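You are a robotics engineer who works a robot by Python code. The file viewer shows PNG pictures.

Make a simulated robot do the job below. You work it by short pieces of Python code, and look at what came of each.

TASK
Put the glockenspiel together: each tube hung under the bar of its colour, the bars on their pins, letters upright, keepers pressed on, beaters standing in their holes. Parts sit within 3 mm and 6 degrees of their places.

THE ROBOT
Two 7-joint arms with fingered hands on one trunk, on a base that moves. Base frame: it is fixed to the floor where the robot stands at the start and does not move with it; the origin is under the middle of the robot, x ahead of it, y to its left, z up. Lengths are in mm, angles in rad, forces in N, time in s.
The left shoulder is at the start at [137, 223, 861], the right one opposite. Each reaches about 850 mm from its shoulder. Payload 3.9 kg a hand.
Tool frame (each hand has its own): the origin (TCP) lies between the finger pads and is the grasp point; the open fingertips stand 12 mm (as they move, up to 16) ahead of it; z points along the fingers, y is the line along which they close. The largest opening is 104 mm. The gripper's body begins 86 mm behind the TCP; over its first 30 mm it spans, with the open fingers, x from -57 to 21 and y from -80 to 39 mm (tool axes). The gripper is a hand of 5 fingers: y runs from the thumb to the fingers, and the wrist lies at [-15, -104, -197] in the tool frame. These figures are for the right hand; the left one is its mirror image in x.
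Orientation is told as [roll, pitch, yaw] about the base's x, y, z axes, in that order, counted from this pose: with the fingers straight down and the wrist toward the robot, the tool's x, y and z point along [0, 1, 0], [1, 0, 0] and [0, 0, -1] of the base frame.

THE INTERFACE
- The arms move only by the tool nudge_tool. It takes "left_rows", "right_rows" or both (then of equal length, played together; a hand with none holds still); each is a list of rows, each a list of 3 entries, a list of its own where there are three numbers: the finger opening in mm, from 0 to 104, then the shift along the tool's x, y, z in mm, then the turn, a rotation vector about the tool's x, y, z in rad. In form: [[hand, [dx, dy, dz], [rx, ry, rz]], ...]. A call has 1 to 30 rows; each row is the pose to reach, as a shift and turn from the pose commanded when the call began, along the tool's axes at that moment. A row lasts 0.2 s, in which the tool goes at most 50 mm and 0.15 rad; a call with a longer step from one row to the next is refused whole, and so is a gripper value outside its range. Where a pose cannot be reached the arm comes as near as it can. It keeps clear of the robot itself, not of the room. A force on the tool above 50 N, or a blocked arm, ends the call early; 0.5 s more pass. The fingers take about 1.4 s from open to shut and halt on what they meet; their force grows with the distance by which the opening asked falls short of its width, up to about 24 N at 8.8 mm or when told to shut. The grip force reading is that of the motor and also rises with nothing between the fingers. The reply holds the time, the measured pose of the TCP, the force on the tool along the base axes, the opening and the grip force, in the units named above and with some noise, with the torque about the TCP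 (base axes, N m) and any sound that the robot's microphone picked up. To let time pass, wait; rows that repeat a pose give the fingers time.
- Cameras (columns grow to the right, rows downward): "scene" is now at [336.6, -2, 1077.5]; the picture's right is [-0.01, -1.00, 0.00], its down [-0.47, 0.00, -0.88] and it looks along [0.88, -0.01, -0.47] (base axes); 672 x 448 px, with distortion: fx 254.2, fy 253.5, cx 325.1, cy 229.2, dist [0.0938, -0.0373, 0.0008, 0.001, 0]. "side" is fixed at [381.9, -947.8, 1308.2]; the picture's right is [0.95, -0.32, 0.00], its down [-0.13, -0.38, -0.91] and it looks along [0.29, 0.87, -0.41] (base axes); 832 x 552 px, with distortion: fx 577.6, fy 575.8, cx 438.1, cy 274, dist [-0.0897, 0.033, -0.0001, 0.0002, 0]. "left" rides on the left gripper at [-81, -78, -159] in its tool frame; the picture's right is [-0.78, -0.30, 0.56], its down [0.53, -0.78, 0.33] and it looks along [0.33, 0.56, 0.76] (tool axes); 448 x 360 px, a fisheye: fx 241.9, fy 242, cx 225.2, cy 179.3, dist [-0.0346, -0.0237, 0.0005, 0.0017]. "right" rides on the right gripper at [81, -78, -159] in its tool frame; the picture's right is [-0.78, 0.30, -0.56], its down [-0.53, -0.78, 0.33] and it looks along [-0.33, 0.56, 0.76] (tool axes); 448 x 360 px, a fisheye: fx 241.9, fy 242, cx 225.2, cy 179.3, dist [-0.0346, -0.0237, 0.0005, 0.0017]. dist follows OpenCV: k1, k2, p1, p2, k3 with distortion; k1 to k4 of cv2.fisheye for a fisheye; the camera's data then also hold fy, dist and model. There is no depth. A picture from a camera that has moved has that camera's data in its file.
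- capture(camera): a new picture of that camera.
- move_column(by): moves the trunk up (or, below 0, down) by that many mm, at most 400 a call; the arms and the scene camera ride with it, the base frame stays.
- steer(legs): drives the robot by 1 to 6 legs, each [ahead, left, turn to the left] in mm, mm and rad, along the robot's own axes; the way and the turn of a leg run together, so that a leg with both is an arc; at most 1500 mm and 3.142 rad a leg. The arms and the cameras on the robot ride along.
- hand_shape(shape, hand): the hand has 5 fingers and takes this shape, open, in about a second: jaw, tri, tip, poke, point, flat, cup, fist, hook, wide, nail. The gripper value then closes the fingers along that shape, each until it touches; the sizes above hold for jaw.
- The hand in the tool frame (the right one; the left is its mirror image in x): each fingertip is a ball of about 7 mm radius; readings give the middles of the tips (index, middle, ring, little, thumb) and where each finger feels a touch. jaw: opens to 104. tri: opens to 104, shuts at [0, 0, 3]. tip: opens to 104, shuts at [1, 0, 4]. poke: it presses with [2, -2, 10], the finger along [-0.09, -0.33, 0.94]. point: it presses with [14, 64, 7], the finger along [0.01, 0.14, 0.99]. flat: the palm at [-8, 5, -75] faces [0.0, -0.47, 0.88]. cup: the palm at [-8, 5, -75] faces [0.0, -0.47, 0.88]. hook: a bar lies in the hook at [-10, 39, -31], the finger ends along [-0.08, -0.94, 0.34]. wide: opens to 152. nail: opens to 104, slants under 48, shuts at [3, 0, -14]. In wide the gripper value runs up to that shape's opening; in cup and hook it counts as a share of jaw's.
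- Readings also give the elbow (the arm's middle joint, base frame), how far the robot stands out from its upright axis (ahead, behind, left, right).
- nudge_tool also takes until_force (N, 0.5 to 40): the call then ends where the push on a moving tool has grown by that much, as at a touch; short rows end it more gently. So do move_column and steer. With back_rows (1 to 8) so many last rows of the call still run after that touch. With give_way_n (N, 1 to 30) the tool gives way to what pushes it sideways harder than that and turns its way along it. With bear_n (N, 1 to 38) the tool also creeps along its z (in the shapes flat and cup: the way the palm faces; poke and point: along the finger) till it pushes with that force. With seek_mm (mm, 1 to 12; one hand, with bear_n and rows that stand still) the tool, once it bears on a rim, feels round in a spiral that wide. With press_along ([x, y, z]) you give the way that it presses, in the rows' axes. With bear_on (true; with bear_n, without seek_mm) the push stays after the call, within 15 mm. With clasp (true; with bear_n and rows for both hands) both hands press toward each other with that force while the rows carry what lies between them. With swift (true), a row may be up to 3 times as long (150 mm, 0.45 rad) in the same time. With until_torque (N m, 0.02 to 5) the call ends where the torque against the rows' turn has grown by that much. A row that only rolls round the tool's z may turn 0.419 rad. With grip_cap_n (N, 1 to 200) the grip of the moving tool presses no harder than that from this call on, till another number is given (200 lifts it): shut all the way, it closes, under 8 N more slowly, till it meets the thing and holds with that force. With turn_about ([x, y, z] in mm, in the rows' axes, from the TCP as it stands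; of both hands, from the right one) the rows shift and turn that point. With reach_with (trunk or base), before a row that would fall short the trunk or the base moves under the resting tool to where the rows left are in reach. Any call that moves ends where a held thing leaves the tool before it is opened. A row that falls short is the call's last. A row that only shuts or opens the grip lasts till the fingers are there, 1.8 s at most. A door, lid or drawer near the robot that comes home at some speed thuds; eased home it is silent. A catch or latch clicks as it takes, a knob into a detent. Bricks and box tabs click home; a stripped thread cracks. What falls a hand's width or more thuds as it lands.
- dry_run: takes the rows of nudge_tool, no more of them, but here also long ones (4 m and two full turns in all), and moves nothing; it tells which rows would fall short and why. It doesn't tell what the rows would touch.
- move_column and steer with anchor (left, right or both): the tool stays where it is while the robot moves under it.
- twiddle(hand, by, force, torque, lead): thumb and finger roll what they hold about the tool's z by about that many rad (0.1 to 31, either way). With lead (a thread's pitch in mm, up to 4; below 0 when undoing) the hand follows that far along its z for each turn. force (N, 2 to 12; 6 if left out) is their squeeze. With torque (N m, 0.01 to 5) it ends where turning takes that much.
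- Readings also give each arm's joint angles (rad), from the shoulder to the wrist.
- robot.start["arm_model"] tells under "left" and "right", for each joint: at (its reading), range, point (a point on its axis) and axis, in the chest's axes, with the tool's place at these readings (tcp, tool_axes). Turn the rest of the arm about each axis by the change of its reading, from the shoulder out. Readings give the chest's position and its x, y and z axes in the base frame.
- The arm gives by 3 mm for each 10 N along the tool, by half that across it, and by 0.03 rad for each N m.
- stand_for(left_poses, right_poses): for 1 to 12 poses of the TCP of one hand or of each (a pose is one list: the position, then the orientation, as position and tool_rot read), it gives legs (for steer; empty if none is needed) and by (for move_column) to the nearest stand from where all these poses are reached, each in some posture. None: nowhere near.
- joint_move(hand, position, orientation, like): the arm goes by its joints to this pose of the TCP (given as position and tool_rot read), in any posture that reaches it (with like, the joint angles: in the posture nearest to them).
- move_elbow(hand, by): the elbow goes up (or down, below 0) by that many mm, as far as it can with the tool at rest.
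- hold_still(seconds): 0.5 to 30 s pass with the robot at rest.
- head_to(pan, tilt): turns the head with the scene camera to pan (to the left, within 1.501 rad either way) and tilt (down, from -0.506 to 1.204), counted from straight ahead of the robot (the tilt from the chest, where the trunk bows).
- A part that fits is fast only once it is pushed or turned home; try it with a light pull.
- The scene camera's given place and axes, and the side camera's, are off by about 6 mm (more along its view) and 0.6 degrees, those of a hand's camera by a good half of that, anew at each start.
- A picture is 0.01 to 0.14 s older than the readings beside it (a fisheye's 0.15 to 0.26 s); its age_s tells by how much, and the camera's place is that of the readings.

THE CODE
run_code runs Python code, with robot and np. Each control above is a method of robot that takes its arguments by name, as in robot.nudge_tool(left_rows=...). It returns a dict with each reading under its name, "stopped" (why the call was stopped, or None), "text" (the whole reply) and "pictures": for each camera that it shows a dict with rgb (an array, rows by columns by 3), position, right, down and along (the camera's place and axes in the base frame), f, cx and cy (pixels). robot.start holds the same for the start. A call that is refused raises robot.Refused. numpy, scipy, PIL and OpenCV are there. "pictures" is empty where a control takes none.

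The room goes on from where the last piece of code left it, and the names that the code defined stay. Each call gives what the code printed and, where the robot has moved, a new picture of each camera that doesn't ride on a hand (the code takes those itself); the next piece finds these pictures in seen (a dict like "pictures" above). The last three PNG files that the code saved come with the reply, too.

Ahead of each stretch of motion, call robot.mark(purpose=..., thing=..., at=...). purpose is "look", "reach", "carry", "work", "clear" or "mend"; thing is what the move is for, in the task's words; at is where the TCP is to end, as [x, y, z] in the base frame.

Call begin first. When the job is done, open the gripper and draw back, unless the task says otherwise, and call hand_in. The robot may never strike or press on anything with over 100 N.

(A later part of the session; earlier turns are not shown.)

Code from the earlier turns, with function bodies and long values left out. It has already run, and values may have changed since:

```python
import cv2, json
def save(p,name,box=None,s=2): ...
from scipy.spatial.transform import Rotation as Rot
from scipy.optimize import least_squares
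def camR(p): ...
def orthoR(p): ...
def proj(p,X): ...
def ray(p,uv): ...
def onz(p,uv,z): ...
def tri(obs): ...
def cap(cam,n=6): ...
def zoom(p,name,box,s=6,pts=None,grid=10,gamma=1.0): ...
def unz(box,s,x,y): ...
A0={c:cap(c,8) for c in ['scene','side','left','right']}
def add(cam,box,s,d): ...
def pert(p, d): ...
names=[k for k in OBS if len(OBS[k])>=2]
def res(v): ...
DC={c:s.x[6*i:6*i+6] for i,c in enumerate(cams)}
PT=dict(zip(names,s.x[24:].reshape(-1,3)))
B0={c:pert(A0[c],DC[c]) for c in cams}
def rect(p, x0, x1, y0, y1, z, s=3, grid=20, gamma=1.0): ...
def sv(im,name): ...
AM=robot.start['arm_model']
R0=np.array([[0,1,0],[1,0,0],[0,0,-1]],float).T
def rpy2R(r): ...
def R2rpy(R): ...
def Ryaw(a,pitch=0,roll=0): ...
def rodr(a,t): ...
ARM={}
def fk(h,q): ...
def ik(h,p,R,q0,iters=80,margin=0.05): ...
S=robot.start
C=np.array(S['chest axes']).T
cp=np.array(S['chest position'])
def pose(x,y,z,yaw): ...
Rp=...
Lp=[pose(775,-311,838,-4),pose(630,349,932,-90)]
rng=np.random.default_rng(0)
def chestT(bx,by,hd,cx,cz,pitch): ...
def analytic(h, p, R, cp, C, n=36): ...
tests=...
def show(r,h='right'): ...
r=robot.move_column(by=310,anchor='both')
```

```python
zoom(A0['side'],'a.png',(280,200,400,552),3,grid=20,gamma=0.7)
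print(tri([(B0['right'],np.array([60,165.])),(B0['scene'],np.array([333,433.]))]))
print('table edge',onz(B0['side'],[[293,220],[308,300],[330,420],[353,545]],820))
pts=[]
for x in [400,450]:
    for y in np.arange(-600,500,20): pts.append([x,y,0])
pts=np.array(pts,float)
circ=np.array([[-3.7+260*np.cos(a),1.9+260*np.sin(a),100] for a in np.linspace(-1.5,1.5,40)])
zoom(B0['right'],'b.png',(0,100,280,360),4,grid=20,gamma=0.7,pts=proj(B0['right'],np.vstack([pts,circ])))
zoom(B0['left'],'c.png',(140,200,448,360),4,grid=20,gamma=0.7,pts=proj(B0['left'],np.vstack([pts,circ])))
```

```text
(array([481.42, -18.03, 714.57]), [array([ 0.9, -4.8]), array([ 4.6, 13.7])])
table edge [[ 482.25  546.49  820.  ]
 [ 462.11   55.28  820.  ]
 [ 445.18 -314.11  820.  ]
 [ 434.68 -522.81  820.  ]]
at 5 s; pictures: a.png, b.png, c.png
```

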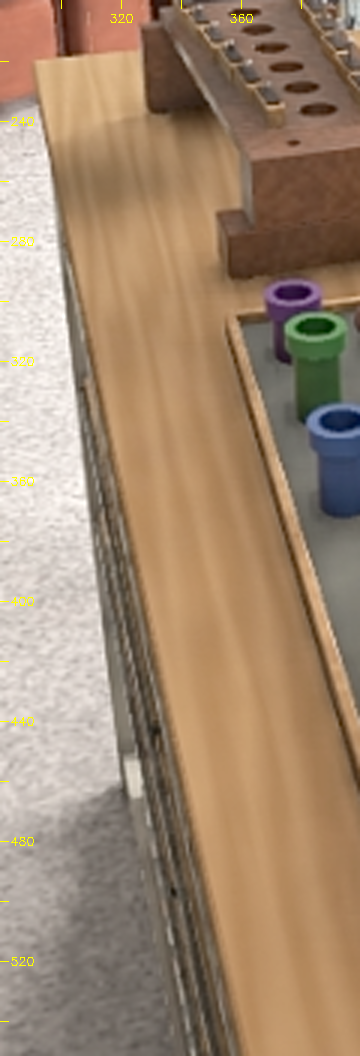

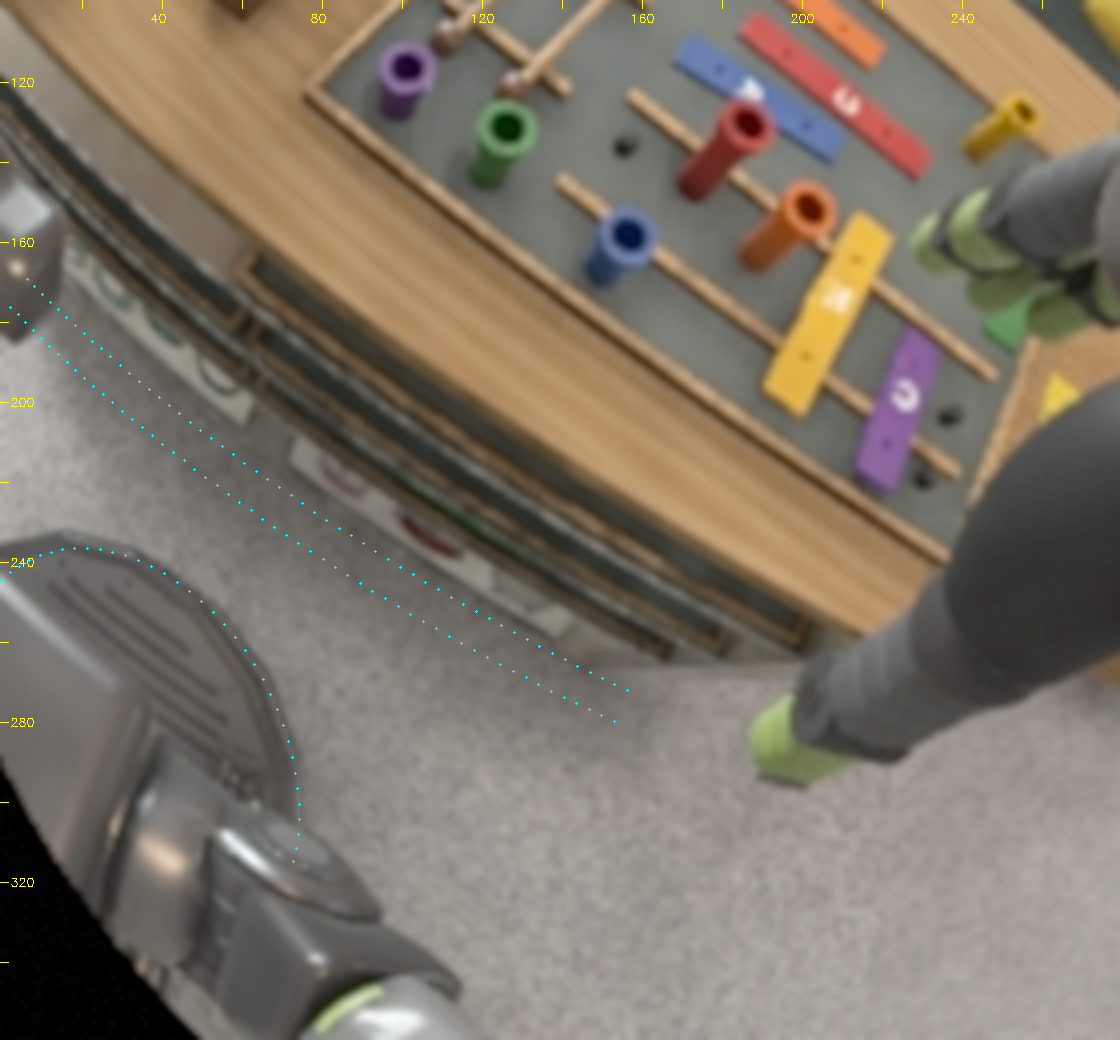

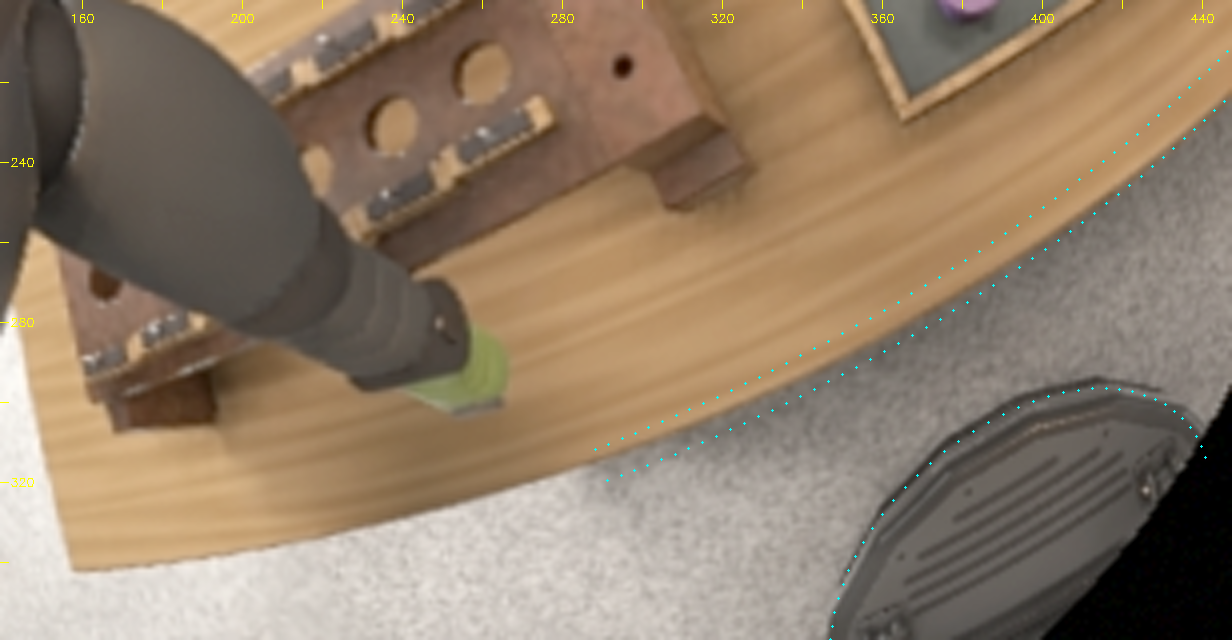

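```python
def Rhs(d,el=0):
    # handshake: tool x up, tool z horizontal at azimuth d
    z=np.array([np.cos(np.radians(d)),np.sin(np.radians(d)),0]);x=np.array([0,0,1.]);return np.stack([x,np.cross(z,x),z],1)
T2={'G pick':((744,-500,838),Ryaw(88)),'D pick':((838,-246,838),Ryaw(-4)),'E pick':((612,-370,845),Ryaw(-94)),'Cp pick':((581,-438,845),Ryaw(-93)),'Cr pick':((775,-311,838),Ryaw(176)),
'Cr place':((630,349,932),Ryaw(90)),'Cp place':((630,117,932),Ryaw(90)),'pin1':((677,349,945),Ryaw(65)),'tY':((819,-429,885),Ryaw(10)),'tP':((567,-76,865),Ryaw(45)),'tB':((554,-235,870),Ryaw(60)),'tO':((621,-314,895),Ryaw(30)),'k6':((549,-475,838),Ryaw(0)),'k3':((631,-207,838),Ryaw(30)),
'b pick':((680,-81,848),Ryaw(86)),'b place':((661,64,1000),Rhs(90)),'b place2':((601,64,1000),Rhs(75))}
def sols(h,p,R,cp_,C_,n=25):
    a=ARM[h];out=[]
    for i in range(n):
        q0=rng.uniform(a['rng'][:,0]*.7,a['rng'][:,1]*.7); q0[5]=-abs(q0[5]); q0[3]=1.3
        q,ok=ik(h,C_.T@(np.array(p,float)-cp_),C_.T@R,q0,60)
        if ok and q[5]<0: out.append(q)
    return out
def margin(h,q): return np.minimum(q-ARM[h]['rng'][:,0],ARM[h]['rng'][:,1]-q)
for st in [(150,-110,40),(150,-135,50)]:
    cp_,C_=chestT(*st,-21,1217.6,0.8); print(st,cp_+C_@ARM['right']['pt'][1])
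    for k,(p,R) in T2.items():
        ss=sols('right',p,R,cp_,C_)
        if not ss: print(k,'none',analytic('right',np.array(p,float),R,cp_,C_));continue
        q=max(ss,key=lambda q:margin('right',q).min())
        print('  ',k,len(ss),q,round(margin('right',q).min(),2),(cp_+C_@fk('right',q)[2][3]).round())
```

```text
(150, -110, 40) [ 305.45 -269.75 1217.08]
   G pick 14 [-0.69  1.3   0.41  0.86  2.27 -1.35 -1.9 ] 0.46 [ 480. -538. 1144.]
   D pick 21 [ 0.98  1.37 -1.44  1.62  0.69 -0.9   1.45] 0.9 [ 564. -466. 1171.]
   E pick 18 [ 1.69 -0.11  2.33  2.11 -1.8  -0.3   0.75] 0.24 [ 542.  -43. 1239.]
   Cp pick 21 [ 1.54 -0.01  2.22  2.19 -1.13 -0.44  0.02] 0.32 [ 564.  -70. 1192.]
   Cr pick 19 [ 1.19  1.06 -1.61  0.72  1.98 -1.78 -2.77] 0.23 [ 608. -375. 1148.]
   Cr place 13 [ 1.42 -0.07 -1.5   0.46  1.7  -0.86 -0.46] 0.34 [ 525.  -31. 1165.]
   Cp place 20 [ 0.92  0.68 -0.9   1.68  1.16 -1.17 -0.11] 0.83 [ 596. -280. 1066.]
   pin1 18 [ 1.41 -0.09 -1.32  0.42  1.21 -0.87  0.08] 0.31 [ 519.  -26. 1165.]
   tY 21 [-0.31  0.83  0.79  1.57  0.84 -1.2  -0.01] 0.8 [ 426. -496. 1012.]
   tP 22 [ 0.41  1.2  -0.94  2.37  0.39 -1.16  1.13] 0.14 [ 546. -458. 1097.]
   tB 22 [-0.29  2.03 -0.84  2.4  -0.71 -0.45  2.2 ] 0.11 [ 538. -467. 1338.]
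   tO 19 [ 0.17  2.09 -1.22  2.33 -0.37 -0.43  2.23] 0.18 [ 482. -506. 1362.]
   k6 18 [ 0.99  2.22 -2.24  2.22 -0.52 -0.5   2.31] 0.3 [ 356. -580. 1311.]
   k3 20 [ 0.66  1.61 -1.43  2.27  0.21 -0.78  1.55] 0.24 [ 522. -517. 1212.]
   b pick 17 [ 0.73  1.25 -1.09  1.78  1.53 -0.69 -0.45] 0.73 [ 567. -450. 1134.]
   b place 19 [ 1.29  1.06 -2.06  2.02 -0.91 -1.05 -2.46] 0.49 [ 610. -376. 1158.]
   b place2 18 [-0.26 -0.03 -0.12  2.2  -0.39 -0.38  1.87] 0.31 [ 244. -304.  896.]
(150, -135, 50) [ 330.83 -265.33 1217.08]
   G pick 16 [-0.75  0.93  1.03  0.99  1.75 -1.57 -1.76] 0.4 [ 465. -531. 1079.]
   D pick 24 [-0.02  1.56 -0.55  1.72  0.66 -0.86  1.63] 0.79 [ 592. -463. 1203.]
   E pick 16 [ 1.64  0.01  2.3   2.19 -1.5  -0.34  0.49] 0.26 [ 556.  -27. 1223.]
   Cp pick 19 [ 1.32  0.02  2.14  2.26 -1.06 -0.69  0.1 ] 0.25 [ 551.  -41. 1123.]
   Cr pick 16 [ 0.96  1.32 -1.4   0.94  2.02 -1.7  -2.68] 0.3 [ 624. -403. 1162.]
   Cr place 16 [ 1.42  0.19 -1.52  0.7   1.61 -0.83 -0.25] 0.59 [ 570.  -47. 1165.]
   Cp place 24 [ 0.92  0.9  -0.95  1.78  1.18 -1.07  0.03] 0.74 [ 634. -288. 1094.]
   pin1 18 [ 1.35  0.16 -1.22  0.68  1.03 -0.95  0.27] 0.56 [ 562.  -43. 1148.]
   tY 23 [-0.35  0.62  1.12  1.66  0.74 -1.34 -0.13] 0.66 [ 435. -461.  975.]
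   tP 19 [ 1.2   1.38 -1.89  2.44  0.26 -1.11  1.57] 0.07 [ 622. -413. 1181.]
tB none (np.float64(246.69812847020987), array([91., 67., 43., 21.]))
   tO 24 [ 0.5   2.16 -1.65  2.4  -0.43 -0.48  2.24] 0.12 [ 496. -508. 1363.]
   k6 21 [-0.02 -0.12  1.93  2.24  0.62 -1.73 -0.81] 0.27 [ 304. -264.  890.]
   k3 21 [ 0.13  1.76 -1.11  2.34 -0.03 -0.81  1.97] 0.17 [ 582. -472. 1261.]
   b pick 22 [ 0.31  1.43 -0.76  1.88  1.51 -0.55 -0.34] 0.63 [ 598. -449. 1166.]
   b place 19 [-0.21  0.38  0.06  2.1   0.09 -0.3   1.87] 0.42 [ 395. -380.  916.]
   b place2 20 [-0.32  0.   -0.06  2.25 -0.69 -0.43  2.19] 0.26 [ 275. -332.  901.]
at 5 s; pictures: none, as the robot has not moved
```

```python
LAST={'r':r}
def tool(h='right',r=None):
    r=r or LAST['r']; return np.array(r[h+'_position'],float),rpy2R(r[h+'_tool_rot'])
def torows(poses,p0,R0_,w=60):
    rows=[]
    for t in poses:
        p,R=t[0],t[1]; ww=t[2] if len(t)>2 else w
        rows.append([float(ww),(R0_.T@(np.array(p,float)-p0)).round(2).tolist(),Rot.from_matrix(R0_.T@R).as_rotvec().round(4).tolist()])
    return rows
def virt(st,poses):
    Rz=Rot.from_euler('z',st[2],degrees=True).as_matrix(); b=np.array([st[0],st[1],0.]); b0=np.array([-3.7,1.9,0])
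    return [(b0+Rz.T@(np.array(p,float)-b),Rz.T@R) for p,R in poses]
p0,Rr=tool()
def Y(x,y,z,yaw): return (np.array([x,y,z],float),Ryaw(yaw))
paths={
'tubes':[Y(638,-257,1000,80),Y(638,-257,905,80),Y(638,-257,1030,80),Y(630,349,1030,75),Y(630,349,915,75),Y(630,349,1000,75),Y(819,-429,1000,30),Y(819,-429,885,30),Y(630,256,1020,75),Y(554,-235,1000,85),Y(554,-235,870,85),Y(567,-76,865,80)],
'E':[Y(630,303,1000,90),Y(620,0,1000,20),Y(612,-370,950,-50),Y(612,-370,900,-94),Y(612,-370,848,-94),Y(612,-370,950,-94),Y(620,-100,1000,0),Y(630,256,990,90),Y(630,256,932,90)],
'Cp':[Y(630,163,1000,90),Y(620,-100,1000,20),Y(581,-438,950,-50),Y(581,-438,900,-93),Y(581,-438,845,-93),Y(581,-438,950,-93),Y(620,-200,1000,0),Y(630,117,990,90),Y(630,117,932,90)],
'Cr':[Y(630,117,1000,80),Y(700,-100,1000,120),Y(775,-311,900,176),Y(775,-311,838,176),Y(775,-311,900,176),Y(700,-100,1000,120),Y(630,349,990,90),Y(630,349,932,90)],
'G':[Y(630,256,1000,90),Y(744,-500,950,88),Y(744,-500,838,88),Y(630,209,990,90)]}
for st in [(150,-110,40)]:
    for k,pp in paths.items():
        try: print(k,robot.dry_run(right_rows=torows(virt(st,pp),p0,Rr))['text'])
        except Exception as e: print(k,'ERR',e)
```

```text
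tubes every row is in reach
right fingertips at the last pose, as now bent (base frame): [[378.0, -198.0, 863.0], [390.0, -211.0, 862.0], [400.0, -224.0, 866.0], [409.0, -237.0, 885.0], [292.0, -278.0, 864.0]]
E right hand would fall short: row 1, 2, 3, 4, 6, 7, 8, 9 (row 1: joint 1, 2 at its end (1 is at the shoulder); short by 141.0 mm and 0.279 rad; another posture of the arm reaches the last pose; with reach_with the robot looks for a place from which the rows are in reach)
right fingertips at the last pose, as now bent (base frame): [[632.0, 22.0, 931.0], [645.0, 12.0, 930.0], [658.0, 1.0, 934.0], [668.0, -10.0, 953.0], [561.0, -72.0, 932.0]]
Cp right hand would fall short: row 1, 3, 4, 5, 6, 7, 8 (row 1: joint 1, 2 at its end (1 is at the shoulder); short by 8.0 mm and 0.017 rad; another posture of the arm reaches the last pose; with reach_with the robot looks for a place from which the rows are in reach)
right fingertips at the last pose, as now bent (base frame): [[542.0, -85.0, 931.0], [556.0, -95.0, 930.0], [569.0, -106.0, 934.0], [579.0, -117.0, 953.0], [471.0, -178.0, 931.0]]
Cr right hand would fall short: row 3, 4, 5, 7, 8 (row 3: joint 1, 5 at its end (1 is at the shoulder); short by 25.0 mm and 0.087 rad; another posture of the arm reaches the last pose; with reach_with the robot looks for a place from which the rows are in reach)
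right fingertips at the last pose, as now bent (base frame): [[691.0, 93.0, 931.0], [705.0, 83.0, 930.0], [718.0, 72.0, 934.0], [728.0, 61.0, 953.0], [621.0, 0.0, 932.0]]
G right hand would fall short: row 1, 2 (row 1: joint 1, 2 at its end (1 is at the shoulder); short by 95.0 mm and 0.209 rad; another posture of the arm reaches the last pose; with reach_with the robot looks for a place from which the rows are in reach)
right fingertips at the last pose, as now bent (base frame): [[601.0, -14.0, 989.0], [615.0, -24.0, 988.0], [628.0, -35.0, 992.0], [638.0, -46.0, 1011.0], [530.0, -107.0, 990.0]]
at 5 s; pictures: scene, side
```

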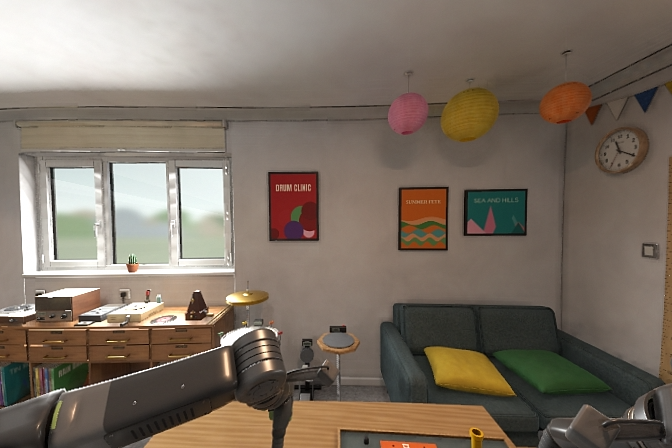

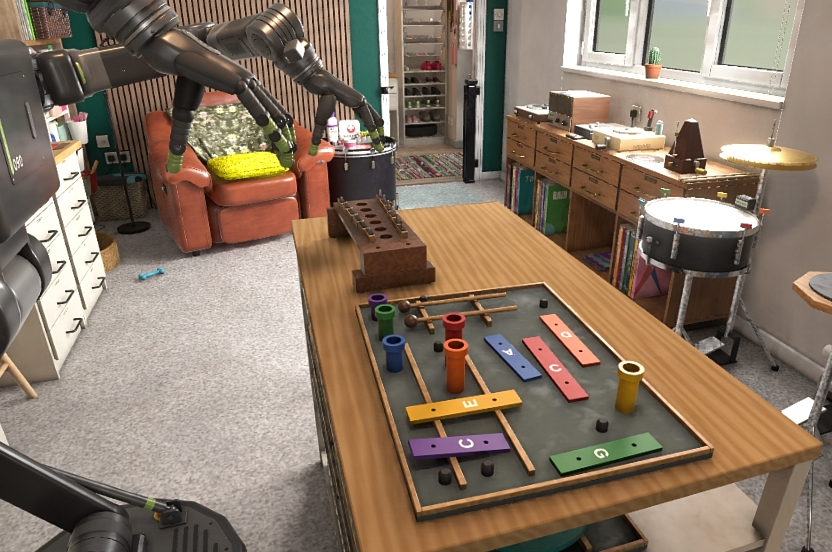

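```python
def swivel(h,q,cp_,C_):
    pts=fk(h,q)[2]@C_.T+cp_; Sh,E,W=pts[1],pts[3],pts[5]
    u=(W-Sh)/np.linalg.norm(W-Sh); dn=np.array([0,0,-1.])+u*u[2]; dn/=np.linalg.norm(dn); out=np.cross(dn,u)*(1 if h=='right' else -1)
    e=E-Sh; return np.degrees(np.arctan2(e@out,e@dn)),E
def iksw(h,p,R,cp_,C_,sw,q0):
    pc=C_.T@(np.array(p,float)-cp_);Rc=C_.T@R
    def f(q):
        P,Rq,_,_=fk(h,q); return np.r_[(P-pc)/200,Rot.from_matrix(Rq@Rc.T).as_rotvec(),np.radians(swivel(h,q,cp_,C_)[0]-sw)]
    s=least_squares(f,q0,method='lm',max_nfev=300); return s.x,s.cost<1e-7
def canon(q):
    q=(np.array(q)+np.pi)%(2*np.pi)-np.pi
    if q[5]>0: q[5]*=-1;q[4]+=np.pi;q[6]+=np.pi
    q=(q+np.pi)%(2*np.pi)-np.pi
    if abs(q[1])>np.pi/2: q[1]=np.sign(q[1])*np.pi-q[1]; q[0]+=np.pi; q[2]+=np.pi
    return (q+np.pi)%(2*np.pi)-np.pi
qn=np.array([0.92,0.68,-0.9,1.68,1.16,-1.17,-0.11])
def table(st,keys,sws=(30,50,70,90,110),cz=1217.6):
    cp_,C_=chestT(*st,-21,cz,0.8); print(st)
    for k in keys:
        p,R=T2[k]
        for sw in sws:
            q,ok=iksw('right',p,R,cp_,C_,sw,qn); q=canon(q)
            print('  ',k,sw,ok,q,'margin %.2f'%margin('right',q).min(),swivel('right',q,cp_,C_)[1].round())
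table((150,-110,40),['E pick','Cp pick','Cr pick','G pick'])
```

```text
(150, -110, 40)
   E pick 30 True [-0.19  0.4   0.44  2.11 -0.22 -2.31  1.76] margin -0.30 [ 362. -400.  921.]
   E pick 50 True [-0.31  0.67  0.31  2.11  0.22 -2.31  2.18] margin -0.30 [ 393. -470.  972.]
   E pick 70 True [-0.42  0.96  0.2   2.11  0.61 -2.18  2.55] margin -0.17 [ 433. -515. 1040.]
   E pick 90 True [-0.51  1.25  0.09  2.11  0.89 -1.96  2.81] margin 0.04 [ 479. -530. 1118.]
   E pick 110 True [-0.46  1.54 -0.16  2.11  1.09 -1.7   2.99] margin 0.01 [ 524. -513. 1196.]
   Cp pick 30 True [-0.33  0.29  0.7   2.19 -0.25 -2.16  1.54] margin -0.15 [ 305. -408.  919.]
   Cp pick 50 True [-0.53  0.53  0.6   2.19  0.11 -2.18  1.93] margin -0.17 [ 320. -486.  970.]
   Cp pick 70 True [-0.73  0.78  0.54  2.19  0.45 -2.09  2.3 ] margin -0.09 [ 352. -541. 1039.]
   Cp pick 90 True [-0.98  1.04  0.55  2.19  0.71 -1.92  2.59] margin 0.09 [ 396. -569. 1116.]
   Cp pick 110 True [-1.45  1.28  0.8   2.19  0.9  -1.68  2.82] margin -0.29 [ 449. -564. 1194.]
   Cr pick 30 True [ 0.71  0.74  0.06  0.72  0.64 -2.22 -2.9 ] margin -0.22 [ 579. -332. 1046.]
   Cr pick 50 True [ 0.73  0.86 -0.28  0.72  1.03 -2.13 -2.79] margin -0.12 [ 584. -356. 1066.]
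   Cr pick 70 True [ 0.82  0.97 -0.68  0.72  1.38 -2.01 -2.74] margin -0.00 [ 591. -373. 1092.]
   Cr pick 90 True [ 0.99  1.04 -1.15  0.72  1.71 -1.88 -2.74] margin 0.12 [ 600. -379. 1122.]
   Cr pick 110 True [ 1.22  1.06 -1.68  0.72  2.02 -1.76 -2.77] margin 0.23 [ 610. -374. 1152.]
   G pick 30 True [-0.02  0.91  0.96  0.86  1.12 -1.86 -1.84] margin 0.14 [ 483. -472. 1029.]
   G pick 50 True [-0.2   1.    0.79  0.86  1.44 -1.72 -1.8 ] margin 0.29 [ 471. -501. 1053.]
   G pick 70 True [-0.39  1.11  0.63  0.86  1.76 -1.57 -1.8 ] margin 0.44 [ 468. -523. 1085.]
   G pick 90 True [-0.57  1.22  0.48  0.86  2.08 -1.43 -1.85] margin 0.58 [ 474. -535. 1122.]
   G pick 110 True [-0.77  1.35  0.36  0.86  2.41 -1.31 -1.95] margin 0.38 [ 487. -537. 1159.]
at 5 s; pictures: none, as the robot has not moved
```

```python
# closed-form arm (spherical shoulder and wrist) for quick sweeps
def mk(h):
    a=ARM[h]; P,R,pts,axs=fk(h,np.zeros(7)); return dict(P=P,R=R,pts=pts,axs=axs)
Z={h:mk(h) for h in ARM}
print(Z['right']['axs'],Z['right']['R'],Z['right']['P'])
def aik(h,p,R,cp_,C_,sws):
    z=Z[h];ax=z['axs'];pc=C_.T@(np.array(p,float)-cp_);Rc=C_.T@R
    Rt=Rc@z['R'].T; W=pc+Rt@(z['pts'][5]-z['P']); Sh=z['pts'][1]; d=np.linalg.norm(W-Sh)
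    e=z['pts'][3]-Sh; f=z['pts'][5]-z['pts'][3]
    q4s=np.linspace(0.13,2.6,125)
    if 'ds' not in z: z['ds']=np.array([np.linalg.norm(e+rodr(ax[3],t)@f) for t in q4s])
    if d>z['ds'][0] or d<z['ds'][-1]: return []
    q4=np.interp(-d,-z['ds'],q4s); R4=rodr(ax[3],q4); w0=e+R4@f
    u0=w0/np.linalg.norm(w0); v0=e-u0*(e@u0); v0/=np.linalg.norm(v0)
    u=(W-Sh)/d; g=C_.T@np.array([0,0,-1.]); dn=g-u*(g@u); dn/=np.linalg.norm(dn); out=np.cross(dn,u)*(1 if h=='right' else -1)
    res=[]
    s=np.sign([ax[0][1],ax[1][0],ax[2][2],ax[4][2],ax[5][np.argmax(abs(ax[5]))],ax[6][2]]); mid='XY'[int(np.argmax(abs(ax[5])))]
    for sw in sws:
        v=np.cos(np.radians(sw))*dn+np.sin(np.radians(sw))*out
        R3=np.stack([u,v,np.cross(u,v)],1)@np.stack([u0,v0,np.cross(u0,v0)],1).T
        a=Rot.from_matrix(R3).as_euler('YXZ')*s[:3]
        b=Rot.from_matrix((R3@R4).T@Rt).as_euler('Z'+mid+'Z')*s[3:]
        res.append(canon(np.r_[a,q4,b]))
    return res
cp_,C_=chestT(150,-110,40,-21,1217.6,0.8)
print(aik('right',*T2['E pick'],cp_,C_,[90]))
T2['E place']=((630,256,932),Ryaw(90)); T2['tB']=((554,-235,870),Ryaw(80)); T2['tP']=((567,-76,865),Ryaw(60))
keys=['G pick','E pick','Cp pick','Cr pick','Cr place','pin1','tB','tP']
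def best(k,cp_,C_):
    sws=list(range(40,125,8)); ss=aik('right',*T2[k],cp_,C_,sws)
    if not ss: return -1,0
    m=[margin('right',q).min() for q in ss]; return max(m),sws[int(np.argmax(m))]
out=[]
for cz in [1217.6,1255]:
  for hd in range(15,50,5):
    for bx in [120,150]:
      for by in range(-150,-20,15):
        cp_,C_=chestT(bx,by,hd,-21,cz,0.8); b=[best(k,cp_,C_) for k in keys]
        out.append((min(x[0] for x in b),cz,hd,bx,by,b))
out.sort(key=lambda t:-t[0])
for o in out[:8]+[o for o in out if o[1]<1220][:6]: print('%.2f'%o[0],o[1:5],' '.join('%s %.2f/%d'%(k,*x) for k,x in zip(keys,o[5])))
```

```text
[[-0. -1.  0.]
 [-1.  0. -0.]
 [ 0. -0. -1.]
 [-0. -1.  0.]
 [ 0. -0. -1.]
 [-0. -1.  0.]
 [ 0. -0. -1.]] [[ 0.   0.8 -0.6]
 [ 1.  -0.  -0. ]
 [-0.  -0.6 -0.8]] [   4.63 -208.04 -850.49]
[array([-0.52,  1.24,  0.1 ,  2.11,  0.89, -1.96,  2.81])]
0.16 (1255, 45, 150, -105) G pick 0.55/88 E pick 0.17/96 Cp pick 0.16/88 Cr pick 0.21/96 Cr place 0.54/88 pin1 0.53/88 tB 0.27/40 tP 0.21/40
0.15 (1255, 40, 150, -105) G pick 0.61/96 E pick 0.15/96 Cp pick 0.19/96 Cr pick 0.16/88 Cr place 0.32/88 pin1 0.31/88 tB 0.30/40 tP 0.26/40
0.14 (1255, 45, 150, -75) G pick 0.44/88 E pick 0.20/96 Cp pick 0.15/80 Cr pick 0.14/88 Cr place 0.68/88 pin1 0.67/88 tB 0.31/40 tP 0.19/40
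0.14 (1217.6, 35, 150, -90) G pick 0.57/96 E pick 0.14/96 Cp pick 0.18/96 Cr pick 0.14/104 Cr place 0.26/88 pin1 0.23/88 tB 0.27/40 tP 0.22/40
0.13 (1255, 45, 150, -90) G pick 0.55/96 E pick 0.19/96 Cp pick 0.13/88 Cr pick 0.18/96 Cr place 0.61/88 pin1 0.61/88 tB 0.29/40 tP 0.20/40
0.13 (1255, 40, 150, -90) G pick 0.56/96 E pick 0.19/96 Cp pick 0.17/88 Cr pick 0.13/88 Cr place 0.43/88 pin1 0.42/88 tB 0.31/40 tP 0.25/40
0.12 (1217.6, 40, 150, -75) G pick 0.55/104 E pick 0.15/96 Cp pick 0.12/88 Cr pick 0.17/104 Cr place 0.54/88 pin1 0.53/88 tB 0.26/40 tP 0.15/40
0.12 (1255, 45, 150, -120) G pick 0.54/80 E pick 0.12/96 Cp pick 0.14/88 Cr pick 0.23/104 Cr place 0.45/88 pin1 0.44/88 tB 0.26/40 tP 0.23/40
0.14 (1217.6, 35, 150, -90) G pick 0.57/96 E pick 0.14/96 Cp pick 0.18/96 Cr pick 0.14/104 Cr place 0.26/88 pin1 0.23/88 tB 0.27/40 tP 0.22/40
0.12 (1217.6, 40, 150, -75) G pick 0.55/104 E pick 0.15/96 Cp pick 0.12/88 Cr pick 0.17/104 Cr place 0.54/88 pin1 0.53/88 tB 0.26/40 tP 0.15/40
0.11 (1217.6, 35, 150, -75) G pick 0.54/104 E pick 0.16/104 Cp pick 0.12/96 Cr pick 0.11/96 Cr place 0.37/88 pin1 0.35/88 tB 0.28/40 tP 0.21/40
0.11 (1217.6, 40, 150, -90) G pick 0.56/96 E pick 0.14/96 Cp pick 0.11/88 Cr pick 0.20/104 Cr place 0.47/88 pin1 0.46/88 tB 0.24/40 tP 0.17/40
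0.10 (1217.6, 40, 150, -45) G pick 0.26/48 E pick 0.15/96 Cp pick 0.12/80 Cr pick 0.10/96 Cr place 0.67/88 pin1 0.66/88 tB 0.30/48 tP 0.13/40
0.10 (1217.6, 45, 120, -105) G pick 0.54/104 E pick 0.15/96 Cp pick 0.11/88 Cr pick 0.10/96 Cr place 0.51/88 pin1 0.50/88 tB 0.29/40 tP 0.21/40
at 5 s; pictures: none, as the robot has not moved
```

```python
th=np.radians(38); d=np.array([150+3.7,-88-1.9])
c,s_=np.cos(th/2),np.sin(th/2); leg=np.array([[c,s_],[-s_,c]])@d*(th/2)/s_
print(leg)
robot.mark(purpose='reach',thing='tubes',at=[616,-87,1168])
r=robot.steer(legs=[[float(leg[0]),float(leg[1]),float(th)]]); print(r['text'])
robot.mark(purpose='look',thing='frame and tray',at=r['right_position'])
r=robot.head_to(pan=-0.45,tilt=0.88); LAST['r']=r; print(r['head pan, tilt'],r['stopped'])
```

```text
[ 118.21 -137.55]
clock: 7.7
left_position: [544.2, 312.2, 1097.5]
left_tool_rot: [0.003, 0.002, 0.659]
left_force: [-0.5, -0.2, 0.7]
left_moment: [0.0, 0.02, -0.01]
left_grip_width: 103.7
left_grip_force: 0.0
left_shape: jaw
left_fingertips: [[-6.2, 57.4, 3.5], [10.4, 59.4, 3.7], [27.9, 60.8, 0.5], [43.0, 57.5, -19.0], [0.2, -59.1, 2.0]]
left_joint angles: [1.735, 0.489, -1.536, 1.632, 1.121, -1.403, 1.171]
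left_elbow: [174.5, 383.7, 1264.6]
right_position: [614.7, -90.6, 1166.6]
right_tool_rot: [0.002, 0.001, 0.66]
right_force: [0.3, -0.4, 0.5]
right_moment: [0.02, 0.0, 0.01]
right_grip_width: 103.8
right_grip_force: 0.1
right_shape: jaw
right_fingertips: [[5.9, 57.4, 3.2], [-10.4, 59.2, 3.1], [-28.7, 59.0, 0.3], [-42.8, 57.0, -18.9], [0.3, -58.7, 1.5]]
right_joint angles: [0.026, 2.142, 0.318, 2.293, 1.686, -0.988, 0.96]
right_elbow: [476.6, -459.5, 1398.4]
trunk travel left (down, up): [-333.0, 59.0]
robot x, y, heading: [153.7, -92.1, 0.66]
stands out: [631.0, 346.0, 422.0, 577.0]
chest position: [133.6, -104.1, 1217.8]
chest axes: [[0.7905, 0.6122, -0.0151], [-0.6123, 0.7906, 0.0012], [0.0127, 0.0082, 0.9999]]
head pan, tilt: [-0.012, 0.021]
[-0.452, 0.88] None
at 9 s; pictures: scene, side
```

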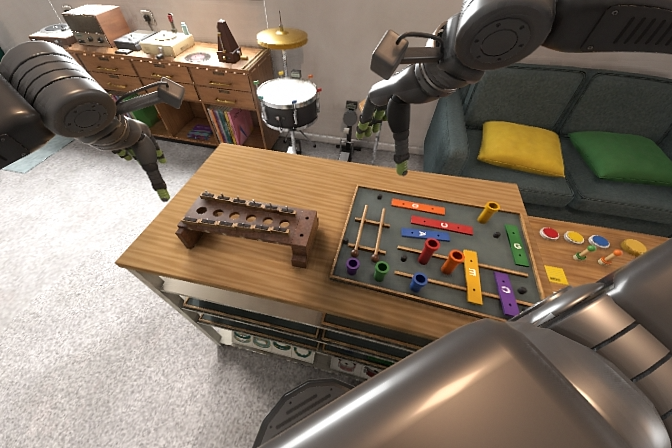

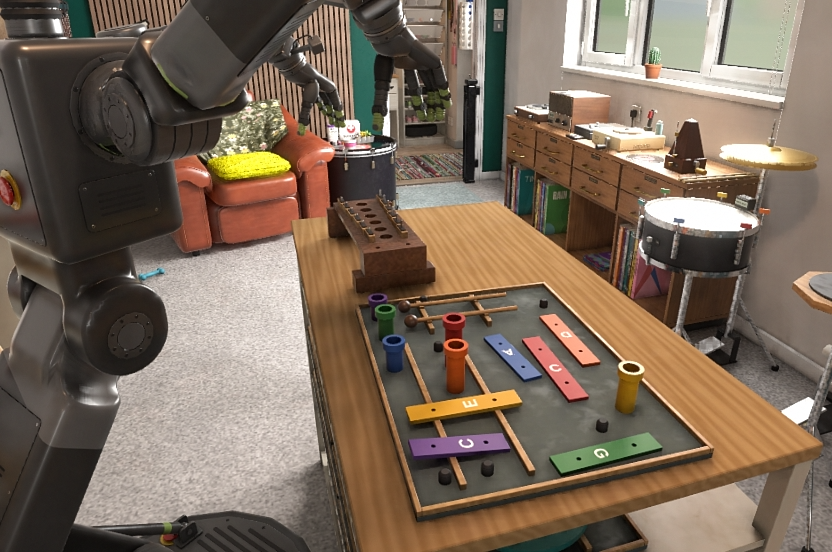

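```python
A1={c:cap(c,5) for c in ['scene','left','right']}
B1={c:pert(A1[c],DC[c]) for c in A1}
allp=np.array([PT[k] for k in names])
zoom(B1['left'],'a.png',(0,0,448,360),3,pts=proj(B1['left'],allp),grid=20)
zoom(B1['right'],'b.png',(0,0,448,360),3,pts=proj(B1['right'],allp),grid=20)
zoom(B1['scene'],'c.png',(170,180,550,330),3.6,pts=proj(B1['scene'],allp),grid=20)
for c in A1: print(c,A1[c]['position'])
```

```text
scene [ 229.7  -74.2 1419.2]
left [ 531.8  199.3 1253.7]
right [ 503.1  -74.2 1327.6]
at 9 s; pictures: a.png, b.png, c.png
```

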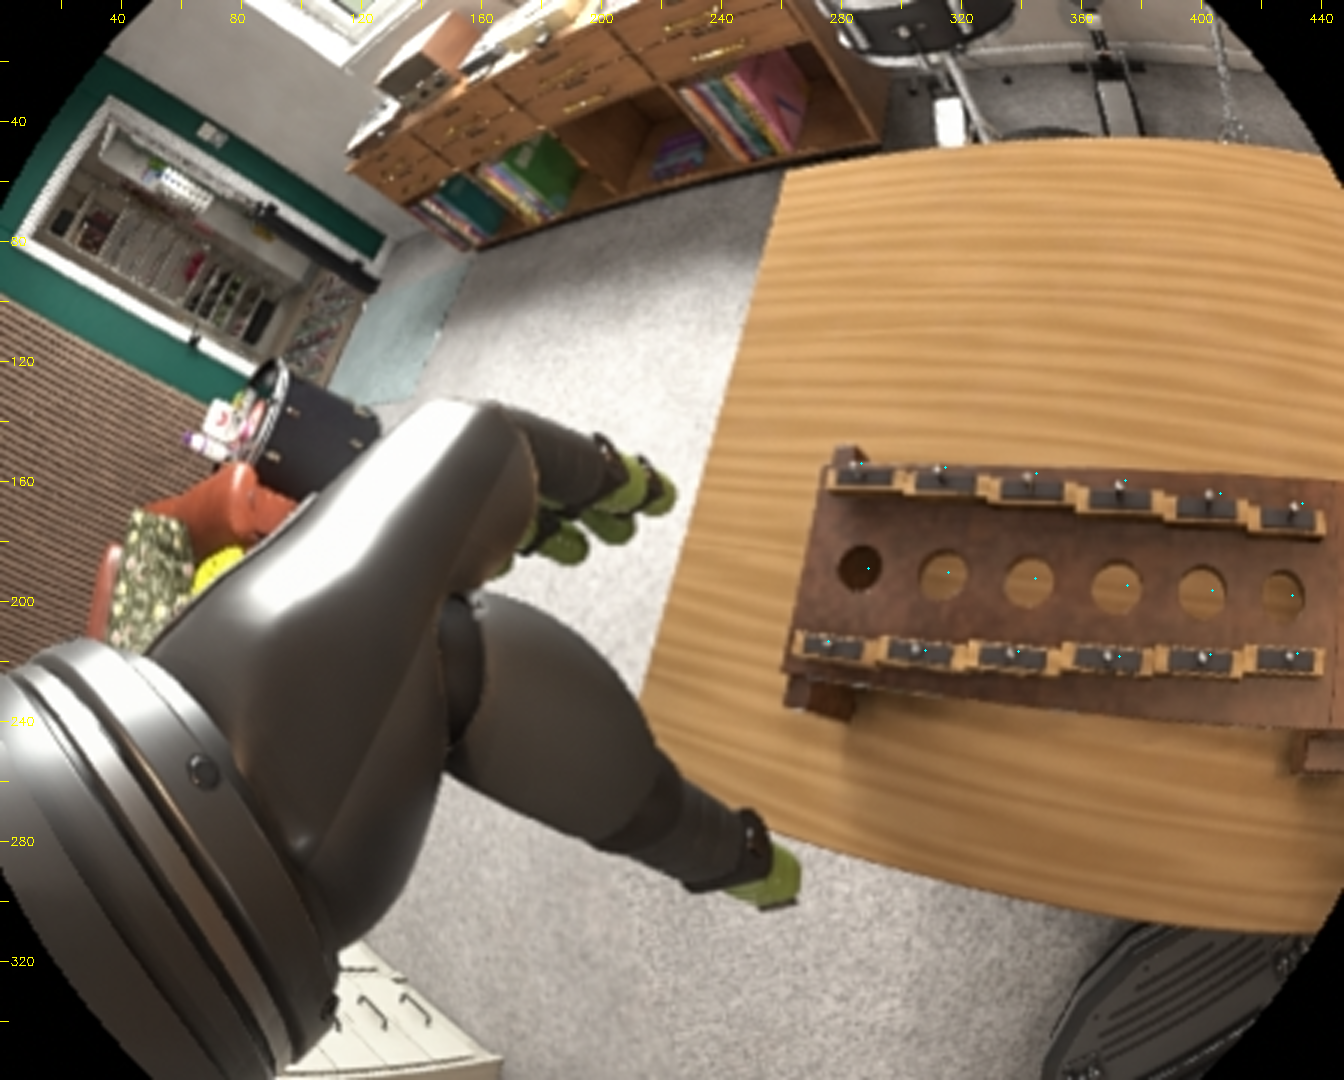

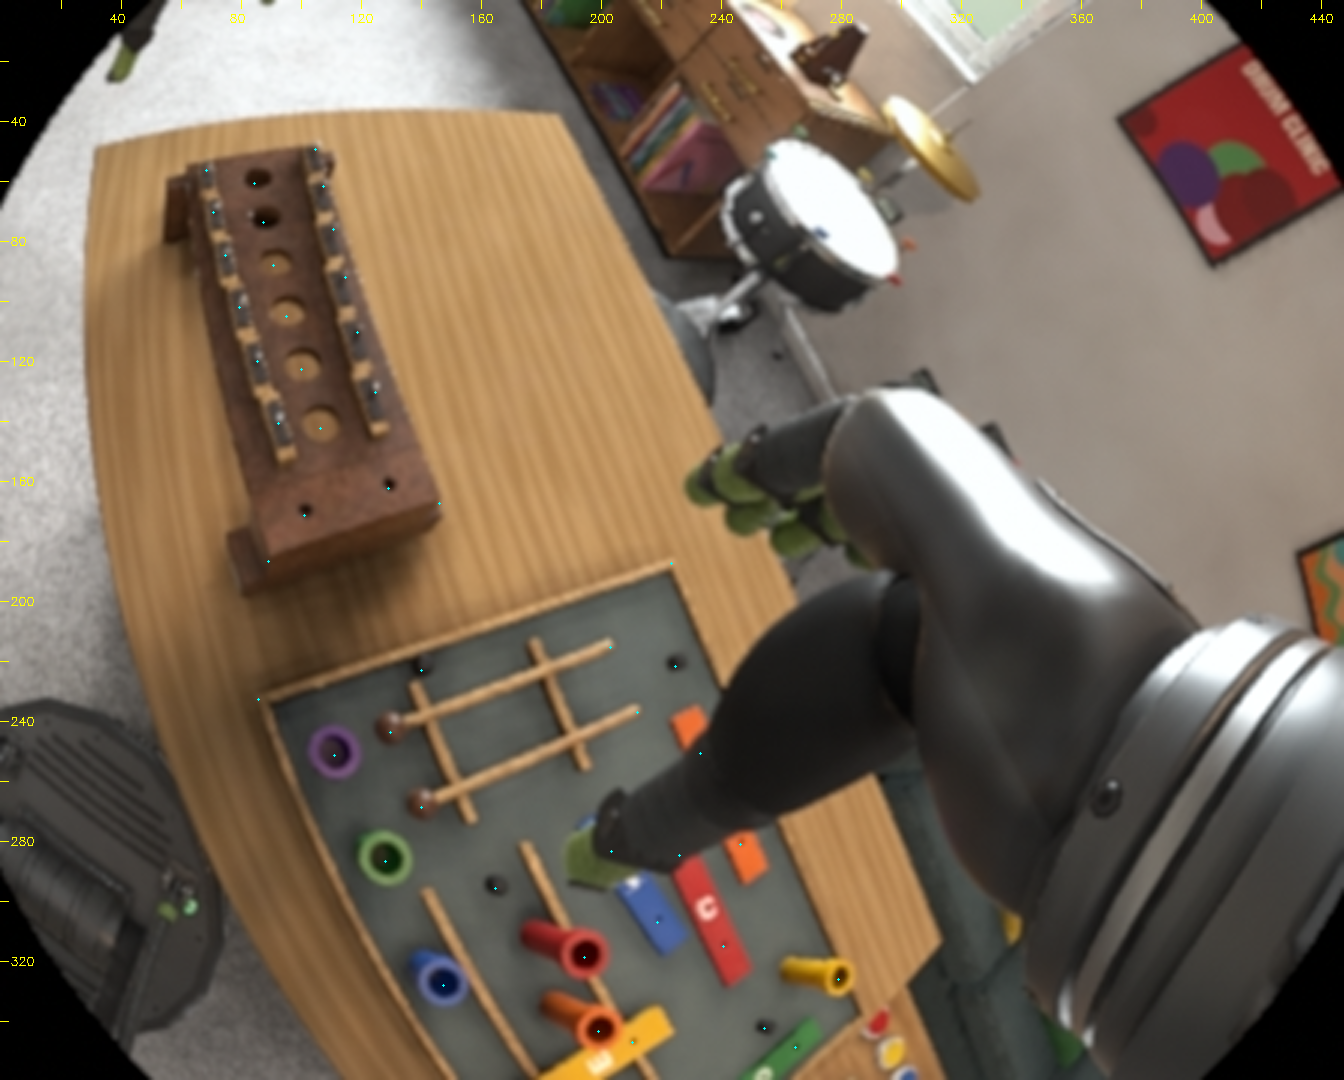

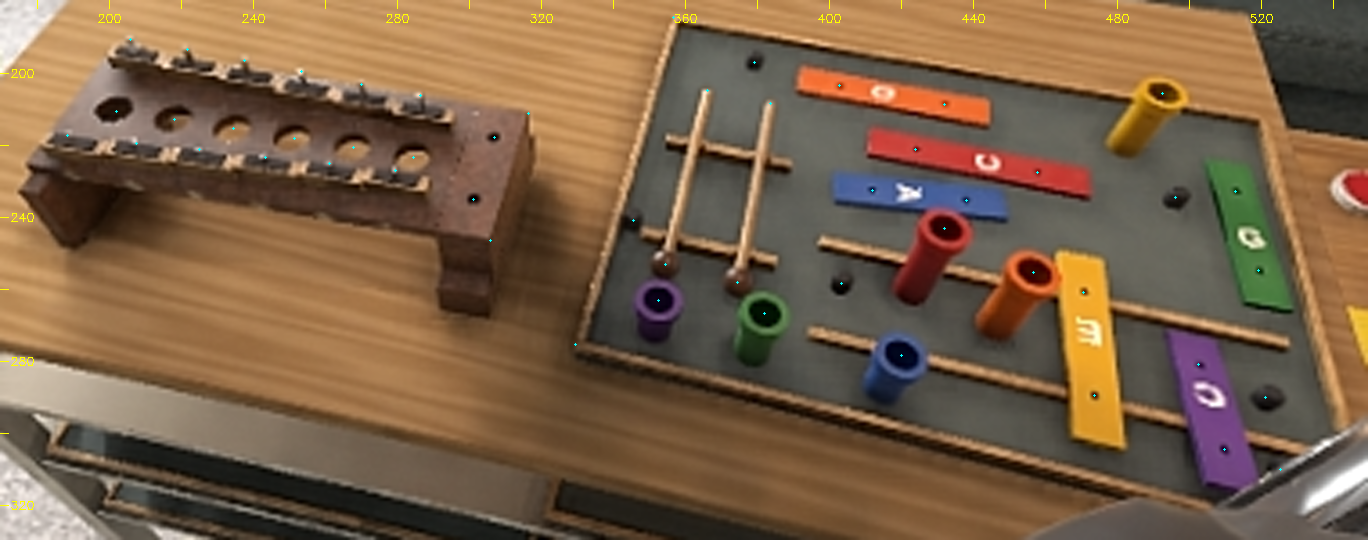

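```python
from scipy.ndimage import map_coordinates, gaussian_filter, gaussian_filter1d
def samp(p,uv,order=3):
    if '_f' not in p:
        from scipy.ndimage import spline_filter
        p['_f']=[spline_filter(p['rgb'][...,k].astype(float)) for k in range(3)]
    uv=np.asarray(uv); return np.stack([map_coordinates(p['_f'][k],[uv[...,1],uv[...,0]],order=3,prefilter=False,mode='nearest') for k in range(3)],-1)
def edges(p,uv,nrm,rg=3.0,wt=None,thr=4):
    # strongest colour step along each normal; returns offsets (px) and strengths
    ts=np.arange(-rg-.5,rg+.51,0.125); S=samp(p,uv[:,None,:]+ts[None,:,None]*nrm[:,None,:])
    G=(S[:,8:]-S[:,:-8]); tt=ts[4:-4]
    g=np.linalg.norm(G,axis=2) if wt is None else G@np.array(wt,float)
    i=g.argmax(1); ok=(i>0)&(i<len(tt)-1)&(g.max(1)>thr)
    return tt[i],g.max(1)*ok
def circ3(c,r,n=48,a0=0,a1=360):
    a=np.radians(np.linspace(a0,a1,n,endpoint=False)); return np.array(c,float)+r*np.stack([np.cos(a),np.sin(a),0*a],1)
def fitcirc(p,c,r,rgs=(4,2.5,1.5),wt=None,fixr=False,a0=0,a1=360):
    c=np.array(c,float)
    for rg in rgs:
        X=circ3(c,r,48,a0,a1);uv=proj(p,X);t=proj(p,X+np.cross([0,0,1],X-c)*0.01)-uv
        n=np.stack([-t[:,1],t[:,0]],1);n/=np.linalg.norm(n,axis=1)[:,None]; n*=np.sign(((uv-proj(p,c))*n).sum(1))[:,None]
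        o,g=edges(p,uv,n,rg,wt); ok=g>0; E=uv+n*o[:,None]
        f=lambda v:((proj(p,circ3([v[0],v[1],c[2]],r if fixr else v[2],48,a0,a1))-E)*n).sum(1)[ok]
        s=least_squares(f,[c[0],c[1],r],loss='cauchy',f_scale=0.25); c[:2]=s.x[:2]; r=r if fixr else s.x[2]
    return c,r,np.median(np.abs(f(s.x)))
for k in ['h2','h3','h4','h5','h6']:
    print(k,fitcirc(B1['left'],PT[k]+[-1.5,4,0],13.5),fitcirc(B1['right'],PT[k]+[0,2,0],13.5))
for k in ['tP','tG','tB','tO','tR','tY']:
    for nm,p in [('sc0',B0['scene']),('side',B0['side']),('l0',B0['left']),('r1',B1['right'])]:
        uv=proj(p,PT[k])[0]
        if nm=='l0' and k in('tB','tO'): continue
        print(k,nm,'in',fitcirc(p,PT[k],10.5,(2,1.5,1),wt=(1,1,1)))
```

```text
h2 (array([627.02, 305.08, 906.42]), np.float64(11.925424903290818), np.float64(0.25311020905213755)) (array([633.19, 307.76, 906.42]), np.float64(11.92955015113757), np.float64(0.11228336029159511))
h3 (array([627.46, 259.6 , 906.39]), np.float64(12.165413353422922), np.float64(0.15596198418601956)) (array([631.34, 256.15, 906.39]), np.float64(10.966163207600557), np.float64(0.13285486996251578))
h4 (array([627.5 , 214.29, 906.97]), np.float64(12.274811063930866), np.float64(0.18647594687095143)) (array([631.61, 210.43, 906.97]), np.float64(10.778921875883098), np.float64(0.22071594822123858))
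h5 (array([628.26, 169.05, 906.47]), np.float64(12.028627794398076), np.float64(0.17259884621694638)) (array([631.69, 164.84, 906.47]), np.float64(11.252794637868769), np.float64(0.1476959873301656))
h6 (array([629.06, 121.62, 906.3 ]), np.float64(13.059939851349728), np.float64(0.3041786623111749)) (array([631.55, 118.7 , 906.3 ]), np.float64(11.45848969019292), np.float64(0.1430036029825969))
tP sc0 in (array([567.48, -76.01, 871.28]), np.float64(10.78991296232771), np.float64(0.01631972018499172))
tP side in (array([567.14, -76.49, 871.28]), np.float64(10.67230809873109), np.float64(0.12321330082772985))
tP l0 in (array([567.64, -76.03, 871.28]), np.float64(10.742788526267402), np.float64(0.01726956993914456))
tP r1 in (array([568.87, -73.76, 871.28]), np.float64(10.334400793036794), np.float64(0.10604553954886516))
tG sc0 in (array([ 563.81, -146.66,  884.9 ]), np.float64(10.90965811425845), np.float64(0.11702522658552598))
tG side in (array([ 563.42, -147.21,  884.9 ]), np.float64(10.760920611903083), np.float64(0.11145284826692613))
tG l0 in (array([ 563.87, -146.74,  884.9 ]), np.float64(10.494408370654806), np.float64(0.016222888957599237))
tG r1 in (array([ 565.16, -144.9 ,  884.9 ]), np.float64(10.225970322221306), np.float64(0.01193735036831716))
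tB sc0 in (array([ 554.23, -235.37,  878.76]), np.float64(10.823702682622107), np.float64(0.005468112716046225))
tB side in (array([ 554.15, -235.38,  878.76]), np.float64(10.828397411147492), np.float64(0.11631351361459313))
tB r1 in (array([ 555.56, -234.39,  878.76]), np.float64(10.010945215739266), np.float64(0.017111370191740194))
tO sc0 in (array([ 620.85, -314.01,  902.55]), np.float64(10.882845918737338), np.float64(0.025676719087432395))
tO side in (array([ 620.97, -313.47,  902.55]), np.float64(10.80738621767794), np.float64(0.06327545326753946))
tO r1 in (array([ 622.5 , -313.49,  902.55]), np.float64(9.928471865277961), np.float64(0.00786892817533635))
tR sc0 in (array([ 638.01, -256.8 ,  911.84]), np.float64(10.748498579994642), np.float64(0.12212474255596904))
tR side in (array([ 638.24, -257.41,  911.84]), np.float64(10.65057361041788), np.float64(0.11002645320520543))
tR l0 in (array([ 638.47, -256.65,  911.84]), np.float64(10.446457377236738), np.float64(0.11700396809860117))
tR r1 in (array([ 640.28, -256.14,  911.84]), np.float64(9.773592617791294), np.float64(0.03249516329060904))
tY sc0 in (array([ 818.29, -429.07,  894.8 ]), np.float64(10.570145446554395), np.float64(0.1298001548429314))
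tY side in (array([ 818.99, -429.46,  894.8 ]), np.float64(10.660647673781776), np.float64(0.10767419146312554))
tY l0 in (array([ 818.99, -428.89,  894.8 ]), np.float64(9.823574535593536), np.float64(0.12108955713389888))
tY r1 in (array([ 821.84, -429.91,  894.8 ]), np.float64(9.570343647800263), np.float64(0.10648311470675534))
at 9 s; pictures: none, as the robot has not moved
```

```python
def over(p,name,box,s,curves,gamma=1.0,grid=10,col=(0,255,255)):
    im=zoom(p,None,box,s,grid=grid,gamma=gamma)
    for X in curves:
        uv=proj(p,X); q=((uv-np.array(box[:2])+.5)*s-.5)
        for x,y in q:
            if abs(x)<1e4 and abs(y)<1e4: cv2.circle(im,(int(round(x)),int(round(y))),1,col,-1)
    if name: sv(im,name)
    return im
def seg(a,b,n=12): return np.linspace(np.array(a,float),np.array(b,float),n)
for k in ['tG','tB','tP']:
    c=PT[k]
    print(k,'collar',fitcirc(B0['scene'],c,15.5,(2,1,1),a0=-100,a1=60),fitcirc(B0['left'],c,15.5,(2,1,1)) if k!='tB' else '')
cur=[]
for k in ['tG','tB','tP']:
    c=PT[k]; cur+=[circ3(c,16,36),circ3(c-[0,0,10],16,20,80,260),circ3([c[0],c[1],830],12.3,20,80,260)]
for k in ['k2','k3']:
    c=PT[k]; cur+=[circ3([c[0],c[1],830],7.5,16),circ3([c[0],c[1],845],5,12)]
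over(B0['scene'],'a.png',(340,250,570,340),6,cur,gamma=0.7)
cur=[]
for k in ['k4','k5','k6']:
    c=PT[k]; cur+=[circ3([c[0],c[1],830],7.5,16,150,350),circ3([c[0],c[1],845],5,12)]
def barpts(a,b,L,W=30,t=6):
    a=np.array(a);b=np.array(b);c=(a+b)/2;u=(b-a)/np.linalg.norm(b-a);v=np.cross([0,0,1],u);v/=np.linalg.norm(v);n=np.cross(u,v)
    k=[c+u*L/2*i+v*W/2*j for i,j in [(1,1),(1,-1),(-1,-1),(-1,1)]]
    return [seg(k[i],k[(i+1)%4]) for i in range(4)]+[seg(k[i]-n*t,k[(i+1)%4]-n*t) for i in range(4)]+[circ3(a,3,10),circ3(b,3,10)]
cur+=barpts(PT['Pn'],PT['Pf'],120)+barpts(PT['Gn'],PT['Gf'],138)
over(B0['side'],'b.png',(400,410,670,495),5,cur,gamma=0.7)
zoom(B1['left'],'c.png',(255,140,448,245),7,gamma=0.8)
```

```text
tG collar (array([ 564.09, -146.74,  884.9 ]), np.float64(16.08535154407349), np.float64(0.1014673303299692)) (array([ 563.81, -146.63,  884.9 ]), np.float64(16.287378800629735), np.float64(0.026281222460101138))
tB collar (array([ 554.14, -235.28,  878.76]), np.float64(16.458762678364476), np.float64(0.10881796001580923)) 
tP collar (array([567.62, -76.01, 871.28]), np.float64(16.236079621096962), np.float64(0.09486364320959756)) (array([567.51, -76.18, 871.28]), np.float64(16.340998843468146), np.float64(0.08099749935490029))
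at 9 s; pictures: a.png, b.png, c.png
```

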